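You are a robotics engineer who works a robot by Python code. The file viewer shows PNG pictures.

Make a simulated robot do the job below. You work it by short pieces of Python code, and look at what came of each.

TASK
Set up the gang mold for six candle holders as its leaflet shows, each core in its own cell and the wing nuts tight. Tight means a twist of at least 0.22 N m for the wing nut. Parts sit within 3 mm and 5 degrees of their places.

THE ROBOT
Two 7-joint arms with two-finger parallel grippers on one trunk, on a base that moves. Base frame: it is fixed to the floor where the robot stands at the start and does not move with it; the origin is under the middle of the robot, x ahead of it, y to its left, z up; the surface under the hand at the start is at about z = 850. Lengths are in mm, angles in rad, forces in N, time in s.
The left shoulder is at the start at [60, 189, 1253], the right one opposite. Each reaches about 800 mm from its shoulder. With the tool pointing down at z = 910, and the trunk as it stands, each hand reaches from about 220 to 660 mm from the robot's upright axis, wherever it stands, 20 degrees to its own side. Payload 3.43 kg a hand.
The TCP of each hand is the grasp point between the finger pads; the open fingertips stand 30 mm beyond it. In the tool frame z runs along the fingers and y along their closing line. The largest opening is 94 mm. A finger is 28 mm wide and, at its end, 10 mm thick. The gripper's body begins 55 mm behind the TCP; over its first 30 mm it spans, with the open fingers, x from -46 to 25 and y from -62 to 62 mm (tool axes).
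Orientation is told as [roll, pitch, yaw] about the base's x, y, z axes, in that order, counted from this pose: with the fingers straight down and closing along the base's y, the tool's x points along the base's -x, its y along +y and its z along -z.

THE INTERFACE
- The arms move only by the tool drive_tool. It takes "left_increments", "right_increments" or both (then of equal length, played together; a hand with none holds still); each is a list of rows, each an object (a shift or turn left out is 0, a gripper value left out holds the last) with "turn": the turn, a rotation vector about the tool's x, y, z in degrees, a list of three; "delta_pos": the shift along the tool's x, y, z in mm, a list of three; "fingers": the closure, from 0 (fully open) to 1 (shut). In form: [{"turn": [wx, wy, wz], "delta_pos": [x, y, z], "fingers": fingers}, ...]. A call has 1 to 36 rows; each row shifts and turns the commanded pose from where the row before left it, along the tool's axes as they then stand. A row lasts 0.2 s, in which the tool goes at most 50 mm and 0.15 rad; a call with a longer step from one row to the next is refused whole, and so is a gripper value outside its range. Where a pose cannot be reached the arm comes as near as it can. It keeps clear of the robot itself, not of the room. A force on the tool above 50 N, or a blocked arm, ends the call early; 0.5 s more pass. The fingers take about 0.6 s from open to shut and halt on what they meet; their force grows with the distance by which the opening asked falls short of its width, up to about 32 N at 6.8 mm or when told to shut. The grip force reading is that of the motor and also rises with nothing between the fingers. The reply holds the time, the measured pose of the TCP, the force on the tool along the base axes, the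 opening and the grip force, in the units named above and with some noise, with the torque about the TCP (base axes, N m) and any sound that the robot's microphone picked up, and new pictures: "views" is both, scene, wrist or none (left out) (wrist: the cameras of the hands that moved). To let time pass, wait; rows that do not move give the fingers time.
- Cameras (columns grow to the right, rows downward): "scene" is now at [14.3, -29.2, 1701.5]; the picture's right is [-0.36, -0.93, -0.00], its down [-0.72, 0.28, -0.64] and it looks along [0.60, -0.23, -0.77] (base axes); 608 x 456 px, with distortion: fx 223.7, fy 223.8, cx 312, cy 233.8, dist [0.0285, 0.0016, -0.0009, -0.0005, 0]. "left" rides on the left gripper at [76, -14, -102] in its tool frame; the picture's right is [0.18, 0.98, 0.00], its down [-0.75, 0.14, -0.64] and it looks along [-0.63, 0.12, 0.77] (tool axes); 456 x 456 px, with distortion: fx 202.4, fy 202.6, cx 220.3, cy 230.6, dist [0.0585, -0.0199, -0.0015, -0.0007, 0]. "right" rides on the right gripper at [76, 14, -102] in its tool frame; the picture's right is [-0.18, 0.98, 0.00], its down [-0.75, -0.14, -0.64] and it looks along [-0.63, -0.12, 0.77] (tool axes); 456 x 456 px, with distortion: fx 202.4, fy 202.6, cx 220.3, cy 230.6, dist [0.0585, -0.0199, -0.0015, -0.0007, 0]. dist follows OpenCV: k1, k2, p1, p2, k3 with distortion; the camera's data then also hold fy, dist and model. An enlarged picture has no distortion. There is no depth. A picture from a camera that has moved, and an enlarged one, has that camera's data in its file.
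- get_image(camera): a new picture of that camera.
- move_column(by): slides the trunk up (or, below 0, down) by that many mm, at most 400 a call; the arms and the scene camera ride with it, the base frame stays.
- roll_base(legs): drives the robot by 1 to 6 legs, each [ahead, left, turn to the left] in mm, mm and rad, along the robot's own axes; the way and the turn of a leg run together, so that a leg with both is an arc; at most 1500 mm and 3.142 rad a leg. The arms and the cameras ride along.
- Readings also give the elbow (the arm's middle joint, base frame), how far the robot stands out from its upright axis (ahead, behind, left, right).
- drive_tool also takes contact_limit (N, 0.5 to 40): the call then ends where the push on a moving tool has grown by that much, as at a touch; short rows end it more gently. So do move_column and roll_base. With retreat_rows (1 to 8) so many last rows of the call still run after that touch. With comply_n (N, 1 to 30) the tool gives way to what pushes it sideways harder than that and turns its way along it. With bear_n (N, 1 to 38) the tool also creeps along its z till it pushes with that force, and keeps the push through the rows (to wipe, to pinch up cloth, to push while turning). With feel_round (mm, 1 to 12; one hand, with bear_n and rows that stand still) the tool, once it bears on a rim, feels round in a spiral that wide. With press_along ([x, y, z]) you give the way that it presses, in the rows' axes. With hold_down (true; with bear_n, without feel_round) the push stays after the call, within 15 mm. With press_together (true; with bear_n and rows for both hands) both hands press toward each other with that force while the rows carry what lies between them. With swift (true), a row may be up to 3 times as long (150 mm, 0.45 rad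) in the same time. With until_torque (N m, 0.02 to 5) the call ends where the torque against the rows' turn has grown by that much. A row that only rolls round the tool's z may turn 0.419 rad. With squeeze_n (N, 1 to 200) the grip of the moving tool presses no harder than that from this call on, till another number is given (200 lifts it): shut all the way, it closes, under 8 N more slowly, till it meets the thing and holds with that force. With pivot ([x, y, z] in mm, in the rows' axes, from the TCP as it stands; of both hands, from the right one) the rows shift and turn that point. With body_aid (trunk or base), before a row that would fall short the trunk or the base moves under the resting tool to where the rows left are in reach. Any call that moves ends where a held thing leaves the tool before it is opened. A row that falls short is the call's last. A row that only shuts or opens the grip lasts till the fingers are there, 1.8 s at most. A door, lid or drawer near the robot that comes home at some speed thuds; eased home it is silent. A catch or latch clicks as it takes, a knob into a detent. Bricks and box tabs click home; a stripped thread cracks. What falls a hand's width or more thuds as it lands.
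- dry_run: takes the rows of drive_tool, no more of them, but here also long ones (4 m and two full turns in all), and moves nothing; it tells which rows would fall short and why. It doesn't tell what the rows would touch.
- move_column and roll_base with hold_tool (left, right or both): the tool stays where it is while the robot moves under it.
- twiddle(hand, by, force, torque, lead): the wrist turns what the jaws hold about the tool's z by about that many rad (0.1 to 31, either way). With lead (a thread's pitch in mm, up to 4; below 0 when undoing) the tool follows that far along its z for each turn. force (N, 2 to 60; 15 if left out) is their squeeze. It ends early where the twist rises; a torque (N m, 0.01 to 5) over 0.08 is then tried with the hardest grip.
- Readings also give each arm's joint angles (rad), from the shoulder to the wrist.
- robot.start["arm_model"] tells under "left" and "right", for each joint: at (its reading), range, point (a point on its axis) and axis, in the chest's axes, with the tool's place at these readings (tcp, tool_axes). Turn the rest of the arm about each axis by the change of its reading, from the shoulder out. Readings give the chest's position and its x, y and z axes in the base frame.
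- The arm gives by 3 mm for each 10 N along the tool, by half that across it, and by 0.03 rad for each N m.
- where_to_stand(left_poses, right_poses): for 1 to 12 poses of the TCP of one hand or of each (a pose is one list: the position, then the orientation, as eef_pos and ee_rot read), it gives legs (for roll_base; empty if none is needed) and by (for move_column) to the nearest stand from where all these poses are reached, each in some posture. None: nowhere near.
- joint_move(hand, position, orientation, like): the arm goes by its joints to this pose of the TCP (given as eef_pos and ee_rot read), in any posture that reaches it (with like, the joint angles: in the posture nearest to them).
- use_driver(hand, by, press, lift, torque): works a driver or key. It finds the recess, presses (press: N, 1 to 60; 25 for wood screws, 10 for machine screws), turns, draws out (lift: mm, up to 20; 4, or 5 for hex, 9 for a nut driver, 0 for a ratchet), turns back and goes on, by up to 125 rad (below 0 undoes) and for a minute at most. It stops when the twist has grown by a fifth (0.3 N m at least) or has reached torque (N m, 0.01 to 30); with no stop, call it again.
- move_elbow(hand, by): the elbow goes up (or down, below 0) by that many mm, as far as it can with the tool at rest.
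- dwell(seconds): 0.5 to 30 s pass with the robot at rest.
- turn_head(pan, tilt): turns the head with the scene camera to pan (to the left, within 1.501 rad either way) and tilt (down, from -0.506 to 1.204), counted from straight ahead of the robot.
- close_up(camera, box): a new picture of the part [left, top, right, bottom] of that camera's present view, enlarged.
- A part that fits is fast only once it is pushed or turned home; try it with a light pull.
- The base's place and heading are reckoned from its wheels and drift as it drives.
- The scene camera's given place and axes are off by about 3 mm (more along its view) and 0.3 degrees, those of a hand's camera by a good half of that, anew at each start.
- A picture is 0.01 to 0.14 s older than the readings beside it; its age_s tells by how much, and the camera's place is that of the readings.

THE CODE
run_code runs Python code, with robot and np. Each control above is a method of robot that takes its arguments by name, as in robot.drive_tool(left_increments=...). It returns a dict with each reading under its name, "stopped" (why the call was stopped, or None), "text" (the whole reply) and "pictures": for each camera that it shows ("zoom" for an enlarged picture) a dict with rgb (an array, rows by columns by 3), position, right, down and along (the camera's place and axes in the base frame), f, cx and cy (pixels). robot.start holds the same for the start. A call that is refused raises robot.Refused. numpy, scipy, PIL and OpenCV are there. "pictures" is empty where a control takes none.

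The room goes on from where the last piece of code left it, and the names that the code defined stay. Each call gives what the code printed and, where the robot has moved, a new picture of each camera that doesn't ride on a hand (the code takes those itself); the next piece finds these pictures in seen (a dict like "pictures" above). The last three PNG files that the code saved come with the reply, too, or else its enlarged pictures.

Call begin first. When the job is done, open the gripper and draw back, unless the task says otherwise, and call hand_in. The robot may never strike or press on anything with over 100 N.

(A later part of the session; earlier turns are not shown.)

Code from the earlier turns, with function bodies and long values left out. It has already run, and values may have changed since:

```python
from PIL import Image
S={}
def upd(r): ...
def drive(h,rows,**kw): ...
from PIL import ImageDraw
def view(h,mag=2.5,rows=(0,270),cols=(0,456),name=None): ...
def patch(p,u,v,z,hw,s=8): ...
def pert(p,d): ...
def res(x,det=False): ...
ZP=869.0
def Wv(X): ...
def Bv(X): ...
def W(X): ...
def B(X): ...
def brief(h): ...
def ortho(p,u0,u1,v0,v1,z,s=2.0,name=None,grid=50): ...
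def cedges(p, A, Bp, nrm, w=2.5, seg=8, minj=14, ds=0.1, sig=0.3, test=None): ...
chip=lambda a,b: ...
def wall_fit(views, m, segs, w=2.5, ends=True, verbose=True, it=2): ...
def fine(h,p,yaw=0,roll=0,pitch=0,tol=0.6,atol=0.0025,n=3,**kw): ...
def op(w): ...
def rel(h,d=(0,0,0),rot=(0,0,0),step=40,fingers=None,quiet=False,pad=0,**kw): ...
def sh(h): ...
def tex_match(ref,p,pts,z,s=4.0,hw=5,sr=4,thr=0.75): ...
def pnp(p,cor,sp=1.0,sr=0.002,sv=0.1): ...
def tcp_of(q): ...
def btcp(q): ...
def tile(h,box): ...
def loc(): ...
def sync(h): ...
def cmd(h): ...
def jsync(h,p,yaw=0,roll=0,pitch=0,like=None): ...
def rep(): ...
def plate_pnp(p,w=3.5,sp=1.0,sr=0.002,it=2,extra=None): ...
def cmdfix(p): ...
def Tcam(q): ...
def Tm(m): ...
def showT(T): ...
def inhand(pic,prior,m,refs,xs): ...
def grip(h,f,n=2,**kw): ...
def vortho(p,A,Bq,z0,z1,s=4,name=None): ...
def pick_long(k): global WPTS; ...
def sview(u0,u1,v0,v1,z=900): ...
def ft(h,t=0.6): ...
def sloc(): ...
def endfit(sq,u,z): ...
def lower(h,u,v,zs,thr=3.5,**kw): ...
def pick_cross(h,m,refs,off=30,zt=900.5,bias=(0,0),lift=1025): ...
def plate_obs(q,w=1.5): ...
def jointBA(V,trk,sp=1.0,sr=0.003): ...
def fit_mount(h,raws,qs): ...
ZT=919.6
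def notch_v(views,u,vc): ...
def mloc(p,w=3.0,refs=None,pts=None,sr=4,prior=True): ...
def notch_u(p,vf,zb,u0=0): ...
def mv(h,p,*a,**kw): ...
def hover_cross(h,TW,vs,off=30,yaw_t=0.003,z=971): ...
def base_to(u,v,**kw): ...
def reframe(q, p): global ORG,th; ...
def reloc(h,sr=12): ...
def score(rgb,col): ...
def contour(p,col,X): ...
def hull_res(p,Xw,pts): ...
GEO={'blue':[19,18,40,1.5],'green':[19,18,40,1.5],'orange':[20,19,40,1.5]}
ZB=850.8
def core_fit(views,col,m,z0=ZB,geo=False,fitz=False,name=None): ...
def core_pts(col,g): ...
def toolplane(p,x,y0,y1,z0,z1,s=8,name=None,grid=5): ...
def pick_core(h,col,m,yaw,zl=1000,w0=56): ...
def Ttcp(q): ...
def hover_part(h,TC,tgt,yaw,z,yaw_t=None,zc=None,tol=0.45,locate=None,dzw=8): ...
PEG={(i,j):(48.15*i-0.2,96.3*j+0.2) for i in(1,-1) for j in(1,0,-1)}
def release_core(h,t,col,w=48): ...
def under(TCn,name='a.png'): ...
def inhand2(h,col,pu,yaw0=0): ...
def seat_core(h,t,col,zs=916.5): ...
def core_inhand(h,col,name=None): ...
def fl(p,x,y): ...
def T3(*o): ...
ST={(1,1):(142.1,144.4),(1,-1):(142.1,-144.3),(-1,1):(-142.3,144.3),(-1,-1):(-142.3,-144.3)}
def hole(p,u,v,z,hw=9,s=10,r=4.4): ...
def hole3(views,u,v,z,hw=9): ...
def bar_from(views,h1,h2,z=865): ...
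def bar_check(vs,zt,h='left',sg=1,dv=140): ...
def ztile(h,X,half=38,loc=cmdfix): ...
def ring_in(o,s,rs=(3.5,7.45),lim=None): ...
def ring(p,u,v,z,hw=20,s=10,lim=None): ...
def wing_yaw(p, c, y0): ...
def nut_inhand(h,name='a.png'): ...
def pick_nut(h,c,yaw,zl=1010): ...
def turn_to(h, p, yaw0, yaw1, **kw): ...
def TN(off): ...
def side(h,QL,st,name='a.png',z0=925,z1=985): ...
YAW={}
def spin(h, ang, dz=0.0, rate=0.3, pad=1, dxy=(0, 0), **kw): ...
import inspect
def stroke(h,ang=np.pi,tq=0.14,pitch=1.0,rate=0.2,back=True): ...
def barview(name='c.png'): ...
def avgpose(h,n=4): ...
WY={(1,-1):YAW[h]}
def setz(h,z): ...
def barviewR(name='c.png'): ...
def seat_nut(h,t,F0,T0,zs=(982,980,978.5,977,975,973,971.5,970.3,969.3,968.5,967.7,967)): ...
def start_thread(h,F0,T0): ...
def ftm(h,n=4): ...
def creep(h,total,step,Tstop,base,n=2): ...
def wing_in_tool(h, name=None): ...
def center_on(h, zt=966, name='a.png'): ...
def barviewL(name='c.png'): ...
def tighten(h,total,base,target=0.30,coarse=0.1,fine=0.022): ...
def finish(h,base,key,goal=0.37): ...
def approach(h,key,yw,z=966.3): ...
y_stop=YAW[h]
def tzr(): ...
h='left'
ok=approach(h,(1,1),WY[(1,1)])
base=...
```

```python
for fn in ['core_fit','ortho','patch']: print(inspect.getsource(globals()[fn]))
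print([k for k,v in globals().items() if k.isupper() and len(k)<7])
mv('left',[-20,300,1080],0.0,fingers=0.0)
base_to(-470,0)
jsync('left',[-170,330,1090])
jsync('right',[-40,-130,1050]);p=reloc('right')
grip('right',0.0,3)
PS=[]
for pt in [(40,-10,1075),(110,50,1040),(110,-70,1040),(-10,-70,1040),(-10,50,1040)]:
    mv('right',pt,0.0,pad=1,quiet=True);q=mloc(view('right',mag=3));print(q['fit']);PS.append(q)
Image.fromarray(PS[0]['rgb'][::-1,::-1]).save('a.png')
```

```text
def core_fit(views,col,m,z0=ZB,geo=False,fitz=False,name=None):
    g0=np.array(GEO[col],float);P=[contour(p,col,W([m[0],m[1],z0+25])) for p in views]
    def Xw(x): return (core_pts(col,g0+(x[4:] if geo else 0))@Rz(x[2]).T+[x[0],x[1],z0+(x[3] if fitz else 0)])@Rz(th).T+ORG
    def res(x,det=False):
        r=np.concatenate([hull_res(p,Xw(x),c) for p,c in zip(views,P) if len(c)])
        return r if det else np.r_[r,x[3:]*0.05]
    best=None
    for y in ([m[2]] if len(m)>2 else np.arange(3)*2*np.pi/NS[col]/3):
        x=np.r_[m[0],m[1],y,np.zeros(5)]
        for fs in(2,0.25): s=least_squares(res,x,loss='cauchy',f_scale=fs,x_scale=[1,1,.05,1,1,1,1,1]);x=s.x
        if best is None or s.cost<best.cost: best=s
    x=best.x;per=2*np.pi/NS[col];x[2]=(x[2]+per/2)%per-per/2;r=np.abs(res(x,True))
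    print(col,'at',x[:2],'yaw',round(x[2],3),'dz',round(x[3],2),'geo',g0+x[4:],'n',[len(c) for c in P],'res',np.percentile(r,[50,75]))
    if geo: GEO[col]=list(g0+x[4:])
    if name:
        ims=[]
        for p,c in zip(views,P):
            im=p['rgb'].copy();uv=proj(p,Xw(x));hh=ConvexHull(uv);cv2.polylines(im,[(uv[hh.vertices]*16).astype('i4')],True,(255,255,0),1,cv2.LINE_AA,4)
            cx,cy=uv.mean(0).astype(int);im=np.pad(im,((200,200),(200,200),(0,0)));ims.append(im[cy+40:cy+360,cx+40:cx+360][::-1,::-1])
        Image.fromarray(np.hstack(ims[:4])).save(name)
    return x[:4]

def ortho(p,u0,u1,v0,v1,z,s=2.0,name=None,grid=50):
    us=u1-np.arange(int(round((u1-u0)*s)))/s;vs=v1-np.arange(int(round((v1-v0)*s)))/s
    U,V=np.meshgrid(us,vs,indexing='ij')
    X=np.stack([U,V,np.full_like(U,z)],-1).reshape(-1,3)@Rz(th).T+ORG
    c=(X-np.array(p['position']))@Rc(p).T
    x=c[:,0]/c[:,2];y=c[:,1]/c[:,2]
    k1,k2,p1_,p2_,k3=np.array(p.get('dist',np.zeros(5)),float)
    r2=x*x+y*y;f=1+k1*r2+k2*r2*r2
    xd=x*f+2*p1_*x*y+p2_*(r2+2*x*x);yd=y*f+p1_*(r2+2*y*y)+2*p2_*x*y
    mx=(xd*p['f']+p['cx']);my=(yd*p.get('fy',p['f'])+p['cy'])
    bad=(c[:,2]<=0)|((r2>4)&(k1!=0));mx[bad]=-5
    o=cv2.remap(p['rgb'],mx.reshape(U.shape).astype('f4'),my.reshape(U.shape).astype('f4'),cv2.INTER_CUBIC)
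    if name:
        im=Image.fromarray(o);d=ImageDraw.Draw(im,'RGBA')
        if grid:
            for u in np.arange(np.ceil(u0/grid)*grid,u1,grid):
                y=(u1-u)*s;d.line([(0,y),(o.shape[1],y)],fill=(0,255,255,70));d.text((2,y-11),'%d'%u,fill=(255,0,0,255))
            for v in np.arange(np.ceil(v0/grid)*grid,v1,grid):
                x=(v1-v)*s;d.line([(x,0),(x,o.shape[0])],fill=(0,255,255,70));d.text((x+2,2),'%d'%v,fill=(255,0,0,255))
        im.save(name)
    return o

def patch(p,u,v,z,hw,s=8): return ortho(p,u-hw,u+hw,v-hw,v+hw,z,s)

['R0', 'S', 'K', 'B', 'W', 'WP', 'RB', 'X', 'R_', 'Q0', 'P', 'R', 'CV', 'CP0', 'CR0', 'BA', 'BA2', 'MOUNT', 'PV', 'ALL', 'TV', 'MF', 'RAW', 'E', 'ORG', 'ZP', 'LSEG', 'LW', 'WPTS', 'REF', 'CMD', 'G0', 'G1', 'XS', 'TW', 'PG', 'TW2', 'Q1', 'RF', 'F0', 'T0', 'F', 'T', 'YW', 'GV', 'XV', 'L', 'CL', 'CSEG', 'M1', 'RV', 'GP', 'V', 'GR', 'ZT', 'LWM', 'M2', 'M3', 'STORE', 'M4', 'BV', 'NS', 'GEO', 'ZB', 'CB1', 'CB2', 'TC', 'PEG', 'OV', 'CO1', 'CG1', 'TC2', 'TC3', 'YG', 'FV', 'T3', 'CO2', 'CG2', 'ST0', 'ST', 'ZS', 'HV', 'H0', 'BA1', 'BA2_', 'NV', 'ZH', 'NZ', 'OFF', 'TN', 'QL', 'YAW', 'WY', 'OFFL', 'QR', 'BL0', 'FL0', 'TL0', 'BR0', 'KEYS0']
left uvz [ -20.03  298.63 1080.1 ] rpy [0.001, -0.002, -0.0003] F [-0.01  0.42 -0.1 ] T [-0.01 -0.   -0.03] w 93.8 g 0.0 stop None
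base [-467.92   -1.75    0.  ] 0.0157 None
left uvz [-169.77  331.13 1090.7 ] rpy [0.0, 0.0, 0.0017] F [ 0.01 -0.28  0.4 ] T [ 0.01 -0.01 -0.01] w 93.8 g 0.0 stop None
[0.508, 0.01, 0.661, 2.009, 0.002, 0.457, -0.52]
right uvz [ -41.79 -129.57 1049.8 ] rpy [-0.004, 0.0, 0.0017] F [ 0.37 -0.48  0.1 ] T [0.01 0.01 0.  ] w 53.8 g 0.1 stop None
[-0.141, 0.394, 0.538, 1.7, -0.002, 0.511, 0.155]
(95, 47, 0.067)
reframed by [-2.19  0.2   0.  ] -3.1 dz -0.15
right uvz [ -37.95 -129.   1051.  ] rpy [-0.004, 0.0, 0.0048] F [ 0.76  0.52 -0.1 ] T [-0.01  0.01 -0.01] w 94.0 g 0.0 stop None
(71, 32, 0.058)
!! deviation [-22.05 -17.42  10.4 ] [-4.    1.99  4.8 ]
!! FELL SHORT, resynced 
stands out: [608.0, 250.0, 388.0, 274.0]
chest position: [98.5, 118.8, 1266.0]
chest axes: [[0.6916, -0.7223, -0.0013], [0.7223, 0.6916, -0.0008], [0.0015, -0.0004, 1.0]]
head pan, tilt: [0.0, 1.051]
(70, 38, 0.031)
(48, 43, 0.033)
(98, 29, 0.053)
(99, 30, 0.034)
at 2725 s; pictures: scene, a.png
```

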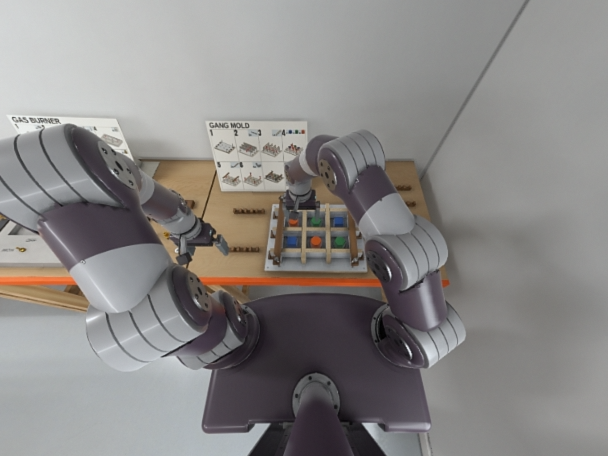

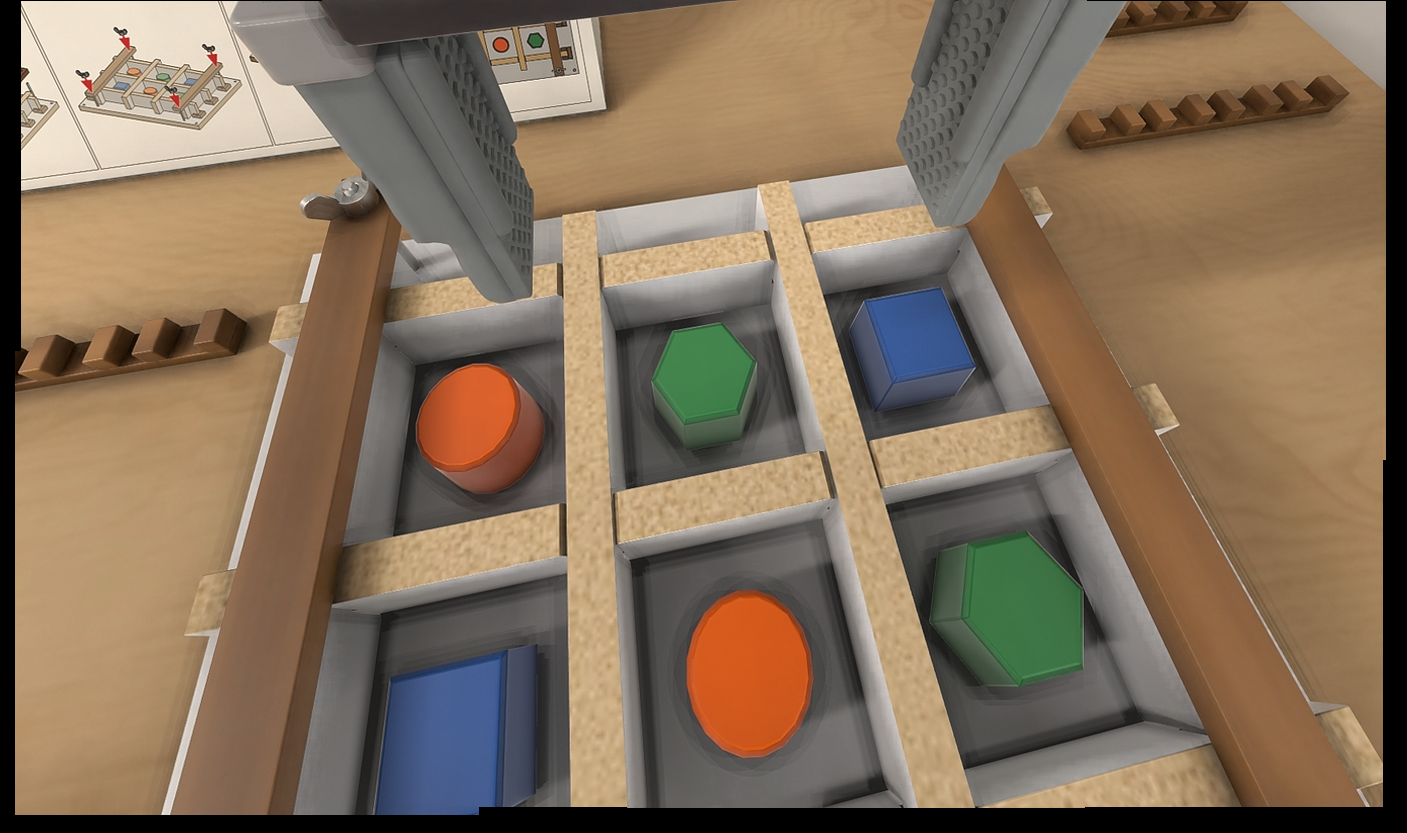

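```python
print(PEG,ZB,GEO,ZT)
cols={(1,1):'orange',(1,0):'green',(1,-1):'blue',(-1,1):'blue',(-1,0):'orange',(-1,-1):'green'}
print(list(GEO.keys()))
for k,c in cols.items():
    kk=[x for x in GEO if x[0]==c[0]][0]
    pg=PEG[k] if isinstance(PEG,dict) and k in PEG else np.array([k[0]*44.5,k[1]*96.0])
    vs=[PS[0],PS[1],PS[2]] if k[0]==1 else [PS[3],PS[4]]
    if k==(1,1): vs=[PS[0],PS[1]]
    if k==(1,-1): vs=[PS[0],PS[2]]
    try: print(k,pg,end=' ');core_fit(vs,kk,list(pg[:2]),fitz=True)
    except Exception as e: print(e)
ortho(PS[0],-130,180,-210,210,919.6,2.5,'a.png');ortho(PS[3],-180,100,-210,210,919.6,2.5,'b.png');ortho(PS[4],-180,100,-210,210,933.5,2.5,'c.png')
```

```text
{(1, 1): (47.949999999999996, 96.5), (1, 0): (47.949999999999996, 0.2), (1, -1): (47.949999999999996, -96.1), (-1, 1): (-48.35, 96.5), (-1, 0): (-48.35, 0.2), (-1, -1): (-48.35, -96.1)} 850.8 {'blue': [19.9, 18.5, 39.3, 1.5], 'green': [20.6, 19.4, 39.5, 1.5], 'orange': [21.9, 20.6, 39.5, 1.5]} 919.6
['blue', 'green', 'orange']
(1, 1) (47.949999999999996, 96.5) orange at [48.79 98.06] yaw -0.084 dz 15.06 geo [21.9 20.6 39.5  1.5] n [199, 190] res [0.44 4.06]
(1, 0) (47.949999999999996, 0.2) green at [48.32  0.01] yaw -0.003 dz 19.3 geo [20.6 19.4 39.5  1.5] n [168, 224, 169] res [0.4  2.36]
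(1, -1) (47.949999999999996, -96.1) blue at [ 48.28 -96.09] yaw 0.005 dz 18.58 geo [19.9 18.5 39.3  1.5] n [188, 180] res [0.21 0.6 ]
(-1, 1) (-48.35, 96.5) blue at [-47.17  99.69] yaw 0.002 dz 15.2 geo [19.9 18.5 39.3  1.5] n [172, 174] res [0.26 2.45]
(-1, 0) (-48.35, 0.2) orange at [-48.51   0.04] yaw -0.06 dz 17.89 geo [21.9 20.6 39.5  1.5] n [197, 202] res [0.36 4.97]
(-1, -1) (-48.35, -96.1) green at [-48.43 -96.35] yaw 0.007 dz 18.88 geo [20.6 19.4 39.5  1.5] n [219, 216] res [0.3  2.27]
at 2725 s; pictures: a.png, b.png, c.png
```

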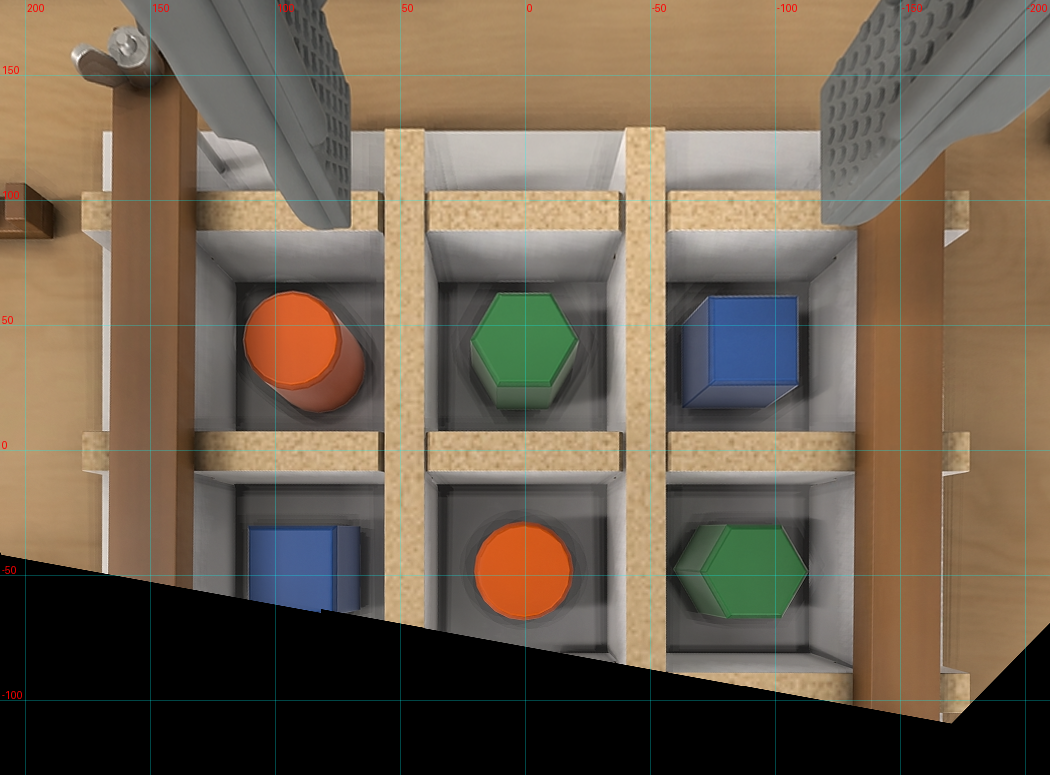

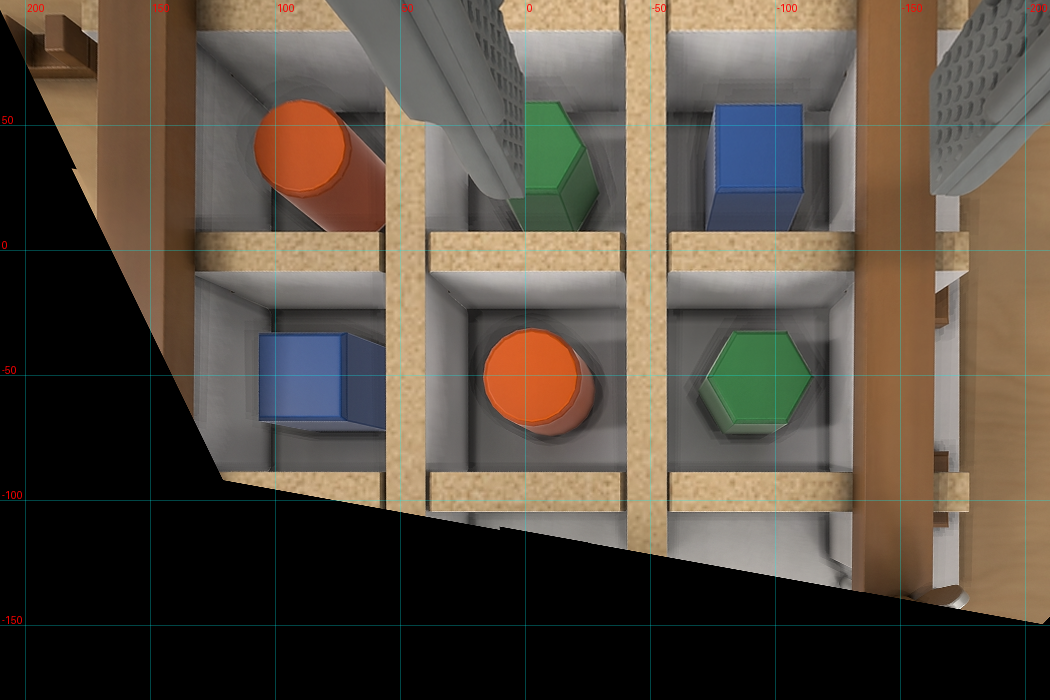

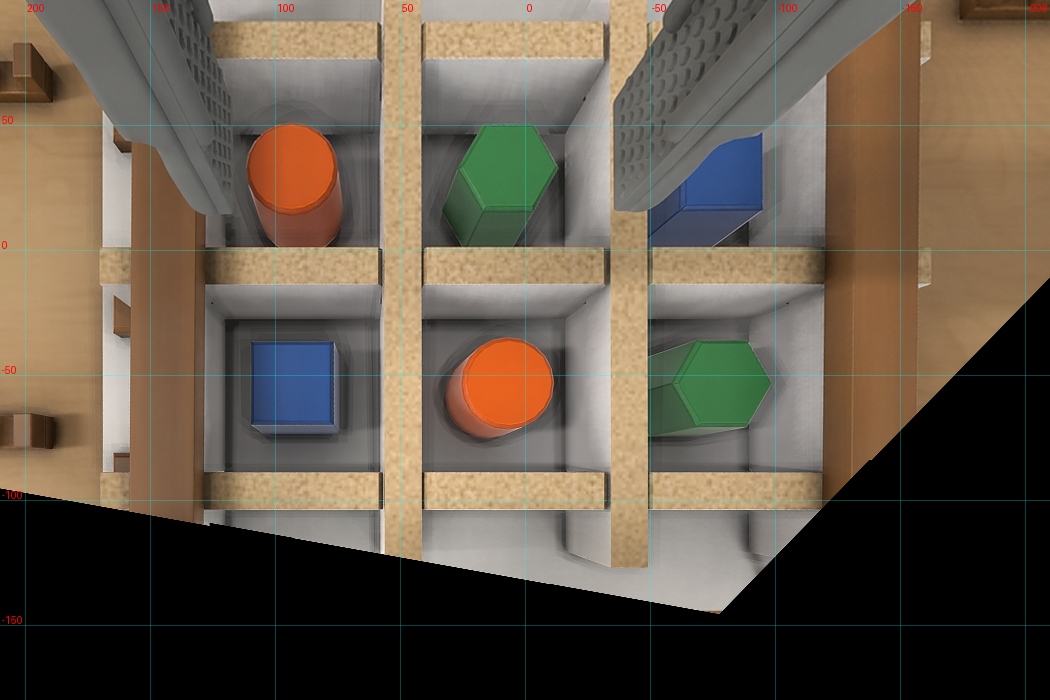

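```python
core_fit([PS[0],PS[1],PS[4]],'orange',list(PEG[1,1]),z0=ZP,fitz=True,name='a.png')
core_fit([PS[4],PS[0]],'blue',list(PEG[-1,1])+[0.0],z0=ZP,fitz=False,name='b.png')
core_fit([PS[4]],'blue',list(PEG[-1,1])+[0.0],z0=ZP,fitz=False)
core_fit([PS[1]],'orange',list(PEG[1,1]),z0=ZP,fitz=False)
ims=[]
for k,p in [((1,1),PS[1]),((1,0),PS[0]),((1,-1),PS[2]),((-1,1),PS[4]),((-1,0),PS[3]),((-1,-1),PS[3])]:
    im=Image.fromarray(patch(p,*PEG[k],ZP+39.5,30,6));d=ImageDraw.Draw(im);d.line([(180,0),(180,360)],fill=(255,255,0));d.line([(0,180),(360,180)],fill=(255,255,0));d.rectangle([180-111,180-111,180+111,180+111],outline=(255,255,255));ims.append(np.array(im))
Image.fromarray(np.vstack([np.hstack(ims[:3]),np.hstack(ims[3:])])).save('c.png')
```

```text
orange at [48.16 97.17] yaw 0.095 dz -0.85 geo [21.9 20.6 39.5  1.5] n [199, 190, 177] res [0.72 4.75]
blue at [-47.86  97.24] yaw 0.002 dz 0.0 geo [19.9 18.5 39.3  1.5] n [174, 200] res [0.28 1.21]
blue at [-47.8   96.78] yaw 0.003 dz 0.0 geo [19.9 18.5 39.3  1.5] n [174] res [0.26 2.41]
orange at [47.82 96.89] yaw 0.072 dz 0.0 geo [21.9 20.6 39.5  1.5] n [190] res [0.35 4.66]
at 2725 s; pictures: a.png, b.png, c.png
```

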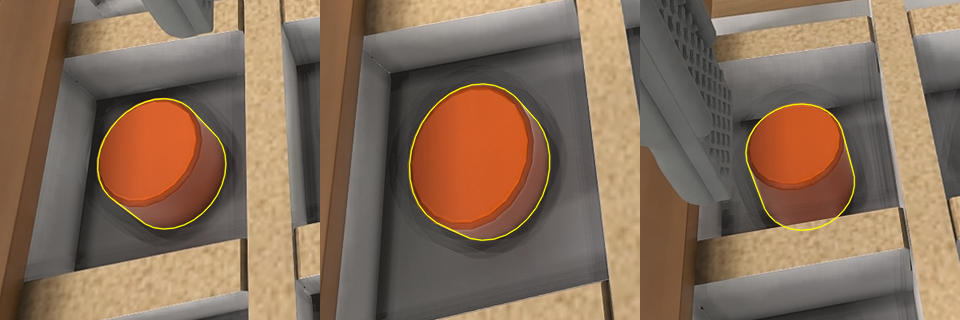

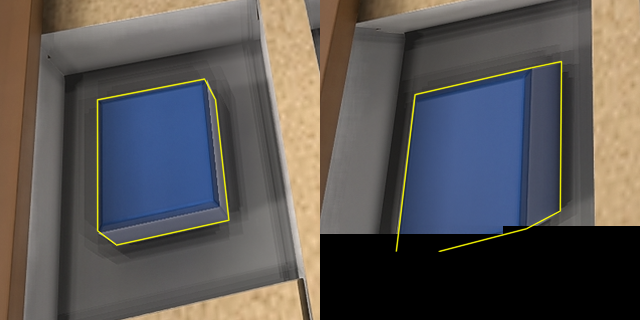

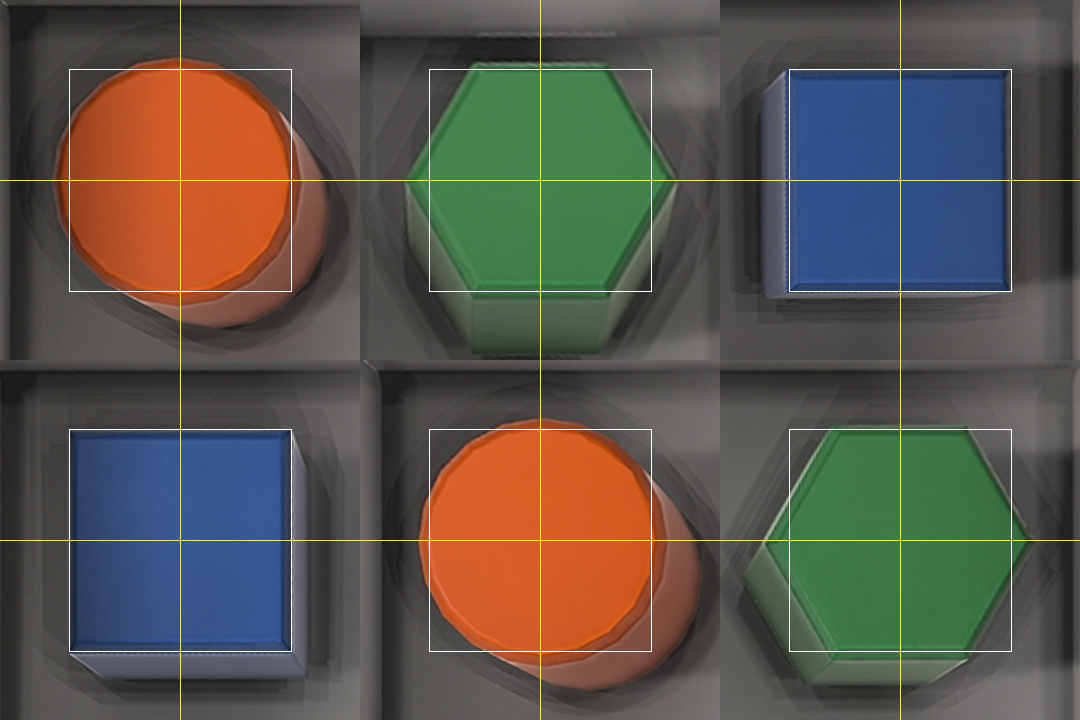

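```python
mv('right',[-110,-130,1080],0.0)
base_to(-640,0)
jsync('right',[-200,-130,1050]);p=reloc('right')
jsync('left',[-290,260,1090])
mv('right',[-215,-20,1010],0.0,pad=1);q=mloc(view('right',mag=3,name='a.png'));print(q['fit'])
vortho(q,np.array([-128.5,190.]),np.array([-128.5,-190.]),860,965,3.5,'b.png')
mv('right',[-150,60,1030],0.0,pad=1);q=mloc(view('right',mag=3));print(q['fit'])
c=ring(q,*ST[-1,1],944.3,lim=4);print('FL',c,wing_yaw(q,c,0.57))
o1=patch(q,-140,144,933.5,35,6)
mv('right',[-150,-130,1030],0.0,pad=1);q=mloc(view('right',mag=3));print(q['fit'])
c=ring(q,*ST[-1,-1],944.3,lim=4);print('FR',c,wing_yaw(q,c,-0.83))
Image.fromarray(np.hstack([o1,patch(q,-140,-144,933.5,35,6)])).save('c.png')
```

```text
right uvz [-110.4  -129.37 1079.  ] rpy [0.004, -0.002, -0.0042] F [-0.21 -0.08  0.1 ] T [ 0.01  0.01 -0.01] w 94.0 g 0.0 stop None
base [-643.01    0.89    0.  ] 0.0158 None
right uvz [-199.35 -131.23 1050.6 ] rpy [0.001, -0.001, -0.0052] F [ 0.08 -0.21  0.1 ] T [-0.03 -0.   -0.03] w 94.0 g 0.1 stop None
[-0.124, 0.469, 0.433, 1.716, 0.005, 0.522, 0.14]
(45, 56, 0.035)
reframed by [-0.68 -1.96  0.  ] -2.3 dz -0.24
left uvz [-290.56  262.31 1088.9 ] rpy [-0.001, 0.005, -0.0019] F [-0.46 -0.8   0.1 ] T [ 0.02 -0.08 -0.02] w 93.8 g 0.0 stop None
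[0.204, 0.113, 0.614, 1.943, -0.002, 0.475, -0.222]
right uvz [-215.55  -22.1  1010.3 ] rpy [0.001, 0.001, -0.0029] F [-0.09  0.35  1.1 ] T [-0.01 -0.    0.02] w 94.0 g 0.1 stop None
(28, 40, 0.015)
right uvz [-151.33   60.42 1030.3 ] rpy [0.001, 0.001, -0.0029] F [ 0.67 -0.75 -0.3 ] T [ 0.01  0.01 -0.02] w 94.0 g 0.1 stop None
(64, 49, 0.024)
FL [-142.7  144.7  944.3] 0.5700000000000003
right uvz [-149.81 -129.75 1030.  ] rpy [0.003, -0.001, -0.0029] F [-0.42 -0.02 -0.7 ] T [-0.03  0.03  0.03] w 94.0 g 0.1 stop None
(58, 55, 0.038)
FR [-142.4 -144.2  944.3] -0.8199999999999996
at 2738 s; pictures: scene, a.png, b.png, c.png
```

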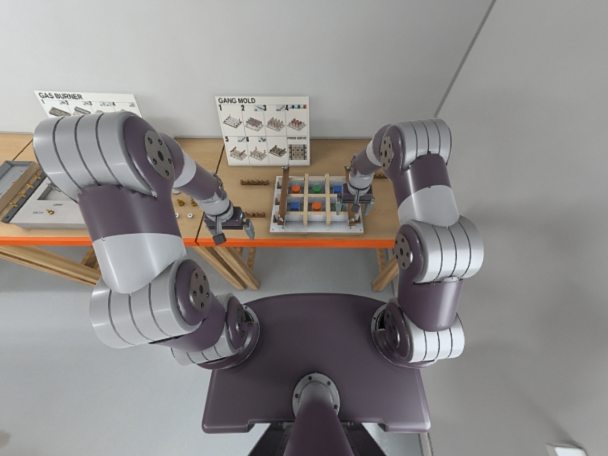

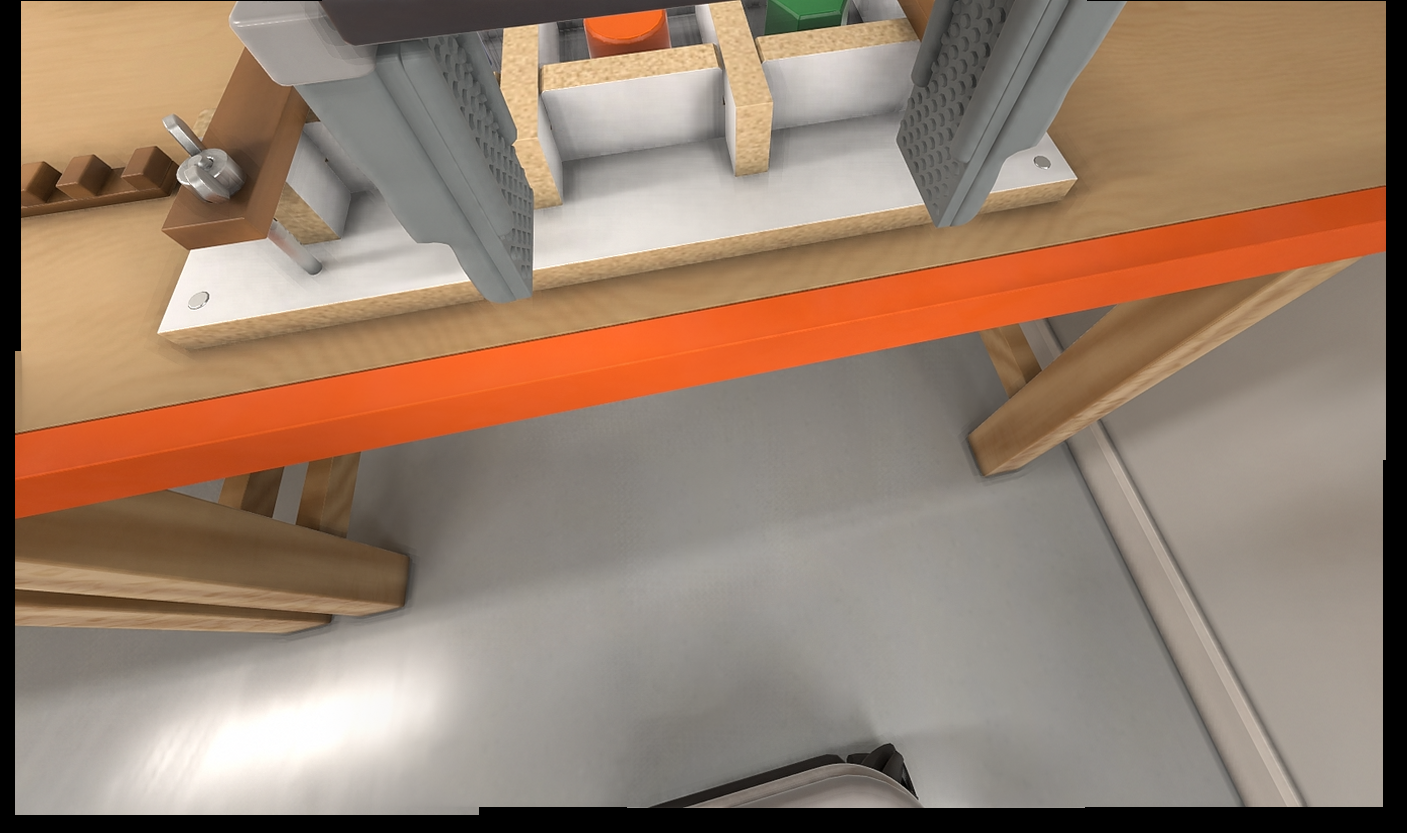

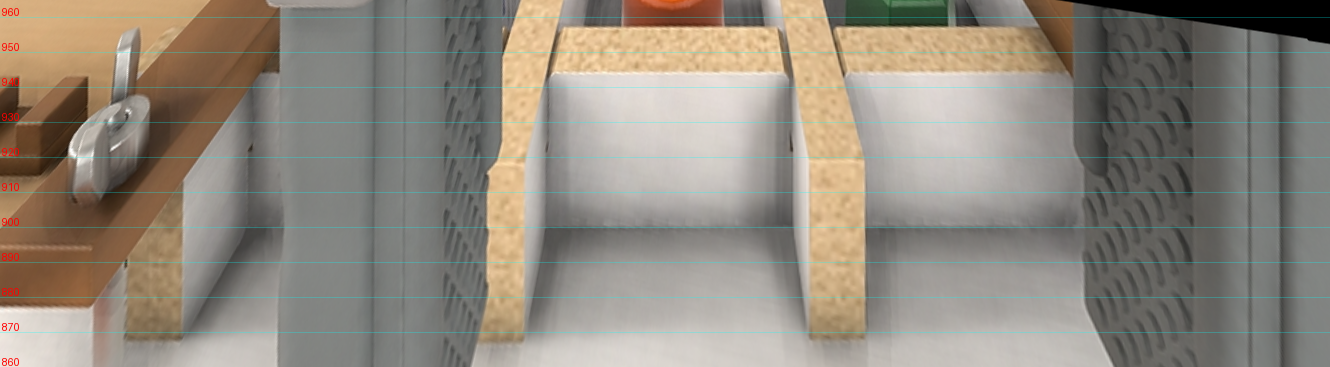

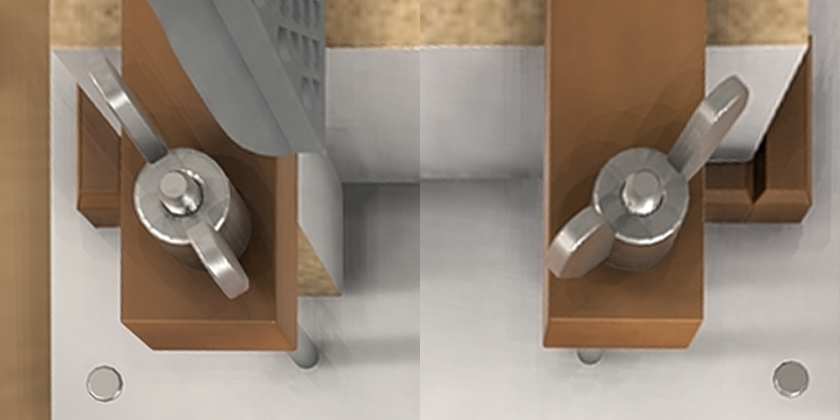

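```python
mv('right',[-215,-100,1010],0.0,pad=1);q=mloc(view('right',mag=3));print(q['fit'])
vortho(q,np.array([-128.5,-30.]),np.array([-128.5,-190.]),860,965,5,'b.png')
mv('right',[-290,-260,1090],0.0,pad=1)
brief('left');brief('right')
upd(robot.dwell(seconds=2))
z=robot.close_up(camera='scene',box=[225,130,405,250])['pictures']['zoom'];Image.fromarray(z['rgb']).resize((1100,int(1100*z['rgb'].shape[0]/z['rgb'].shape[1])),Image.LANCZOS).save('a.png')
print([k for k in S if 'sound' in k.lower() or 'hear' in k.lower()])
```

```text
right uvz [-214.26 -100.81 1010.1 ] rpy [0.003, -0.001, -0.0029] F [-0.41 -0.3  -0.7 ] T [ 0.02 -0.02  0.  ] w 94.0 g 0.0 stop None
(26, 46, 0.017)
right uvz [-288.69 -259.18 1091.  ] rpy [0.0, 0.001, 0.0001] F [-0.36  0.2   0.5 ] T [ 0.01  0.01 -0.01] w 94.0 g 0.1 stop None
left uvz [-289.52  259.45 1090.2 ] rpy [-0.0, -0.001, -0.0019] F [ 0.94 -0.6  -0.9 ] T [ 0.02 -0.01  0.01] w 93.8 g 0.0 stop None
right uvz [-288.69 -259.18 1091.  ] rpy [0.0, 0.001, 0.0001] F [-0.36  0.2   0.5 ] T [ 0.01  0.01 -0.01] w 94.0 g 0.1 stop None
[]
at 2744 s; pictures: scene, b.png, a.png
```

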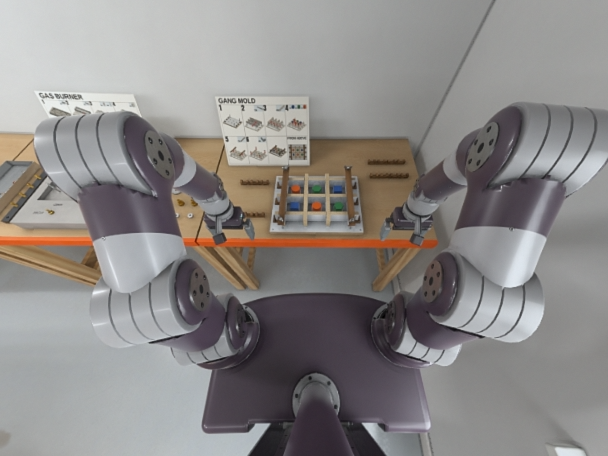

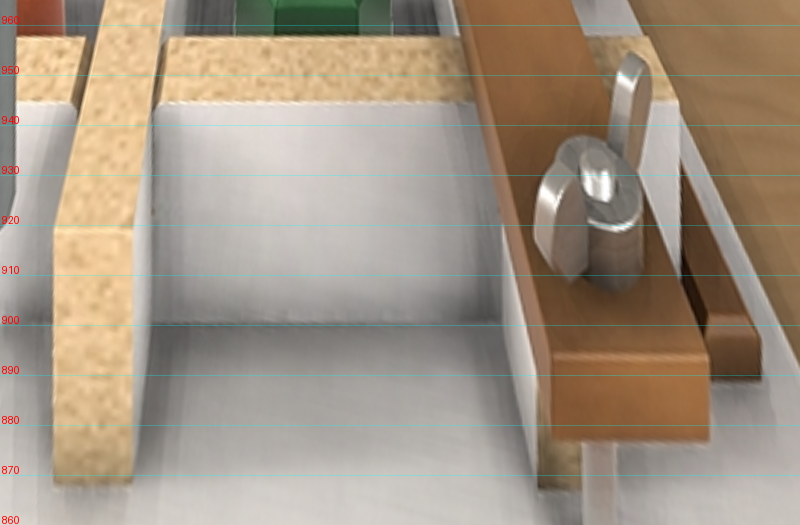

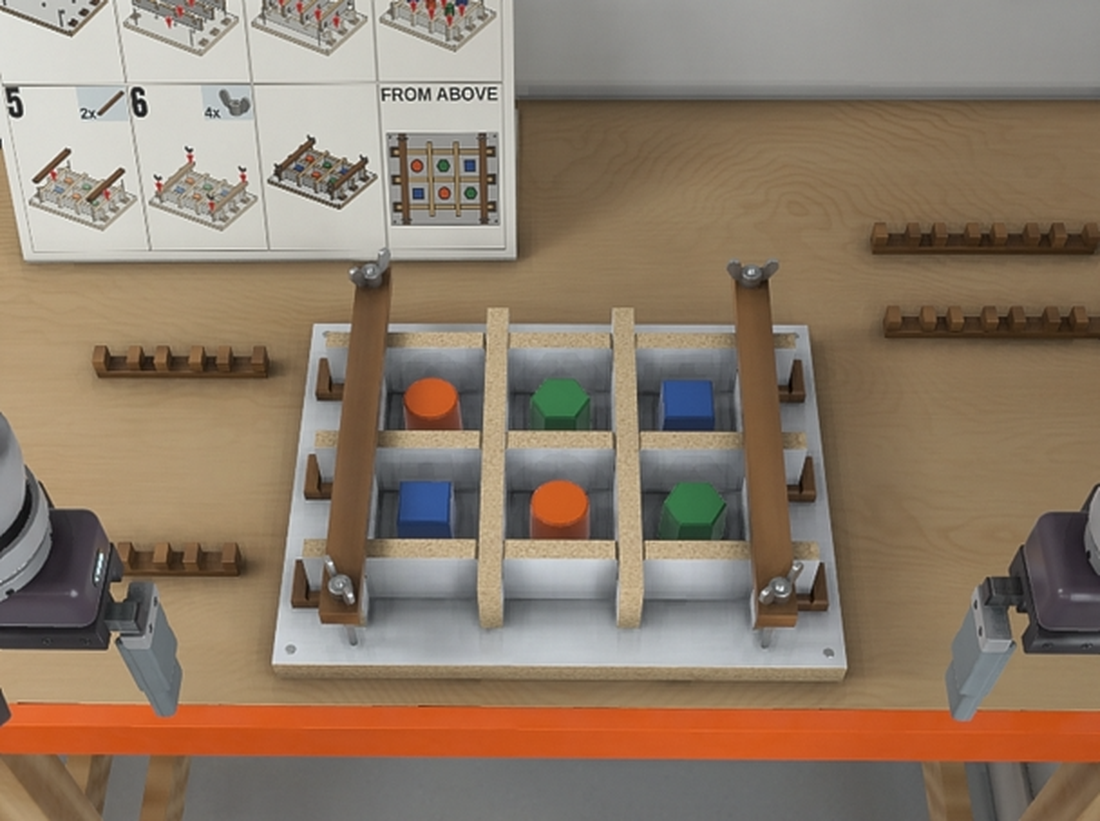

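Request:
hand_in()

```text
Handed in.
```

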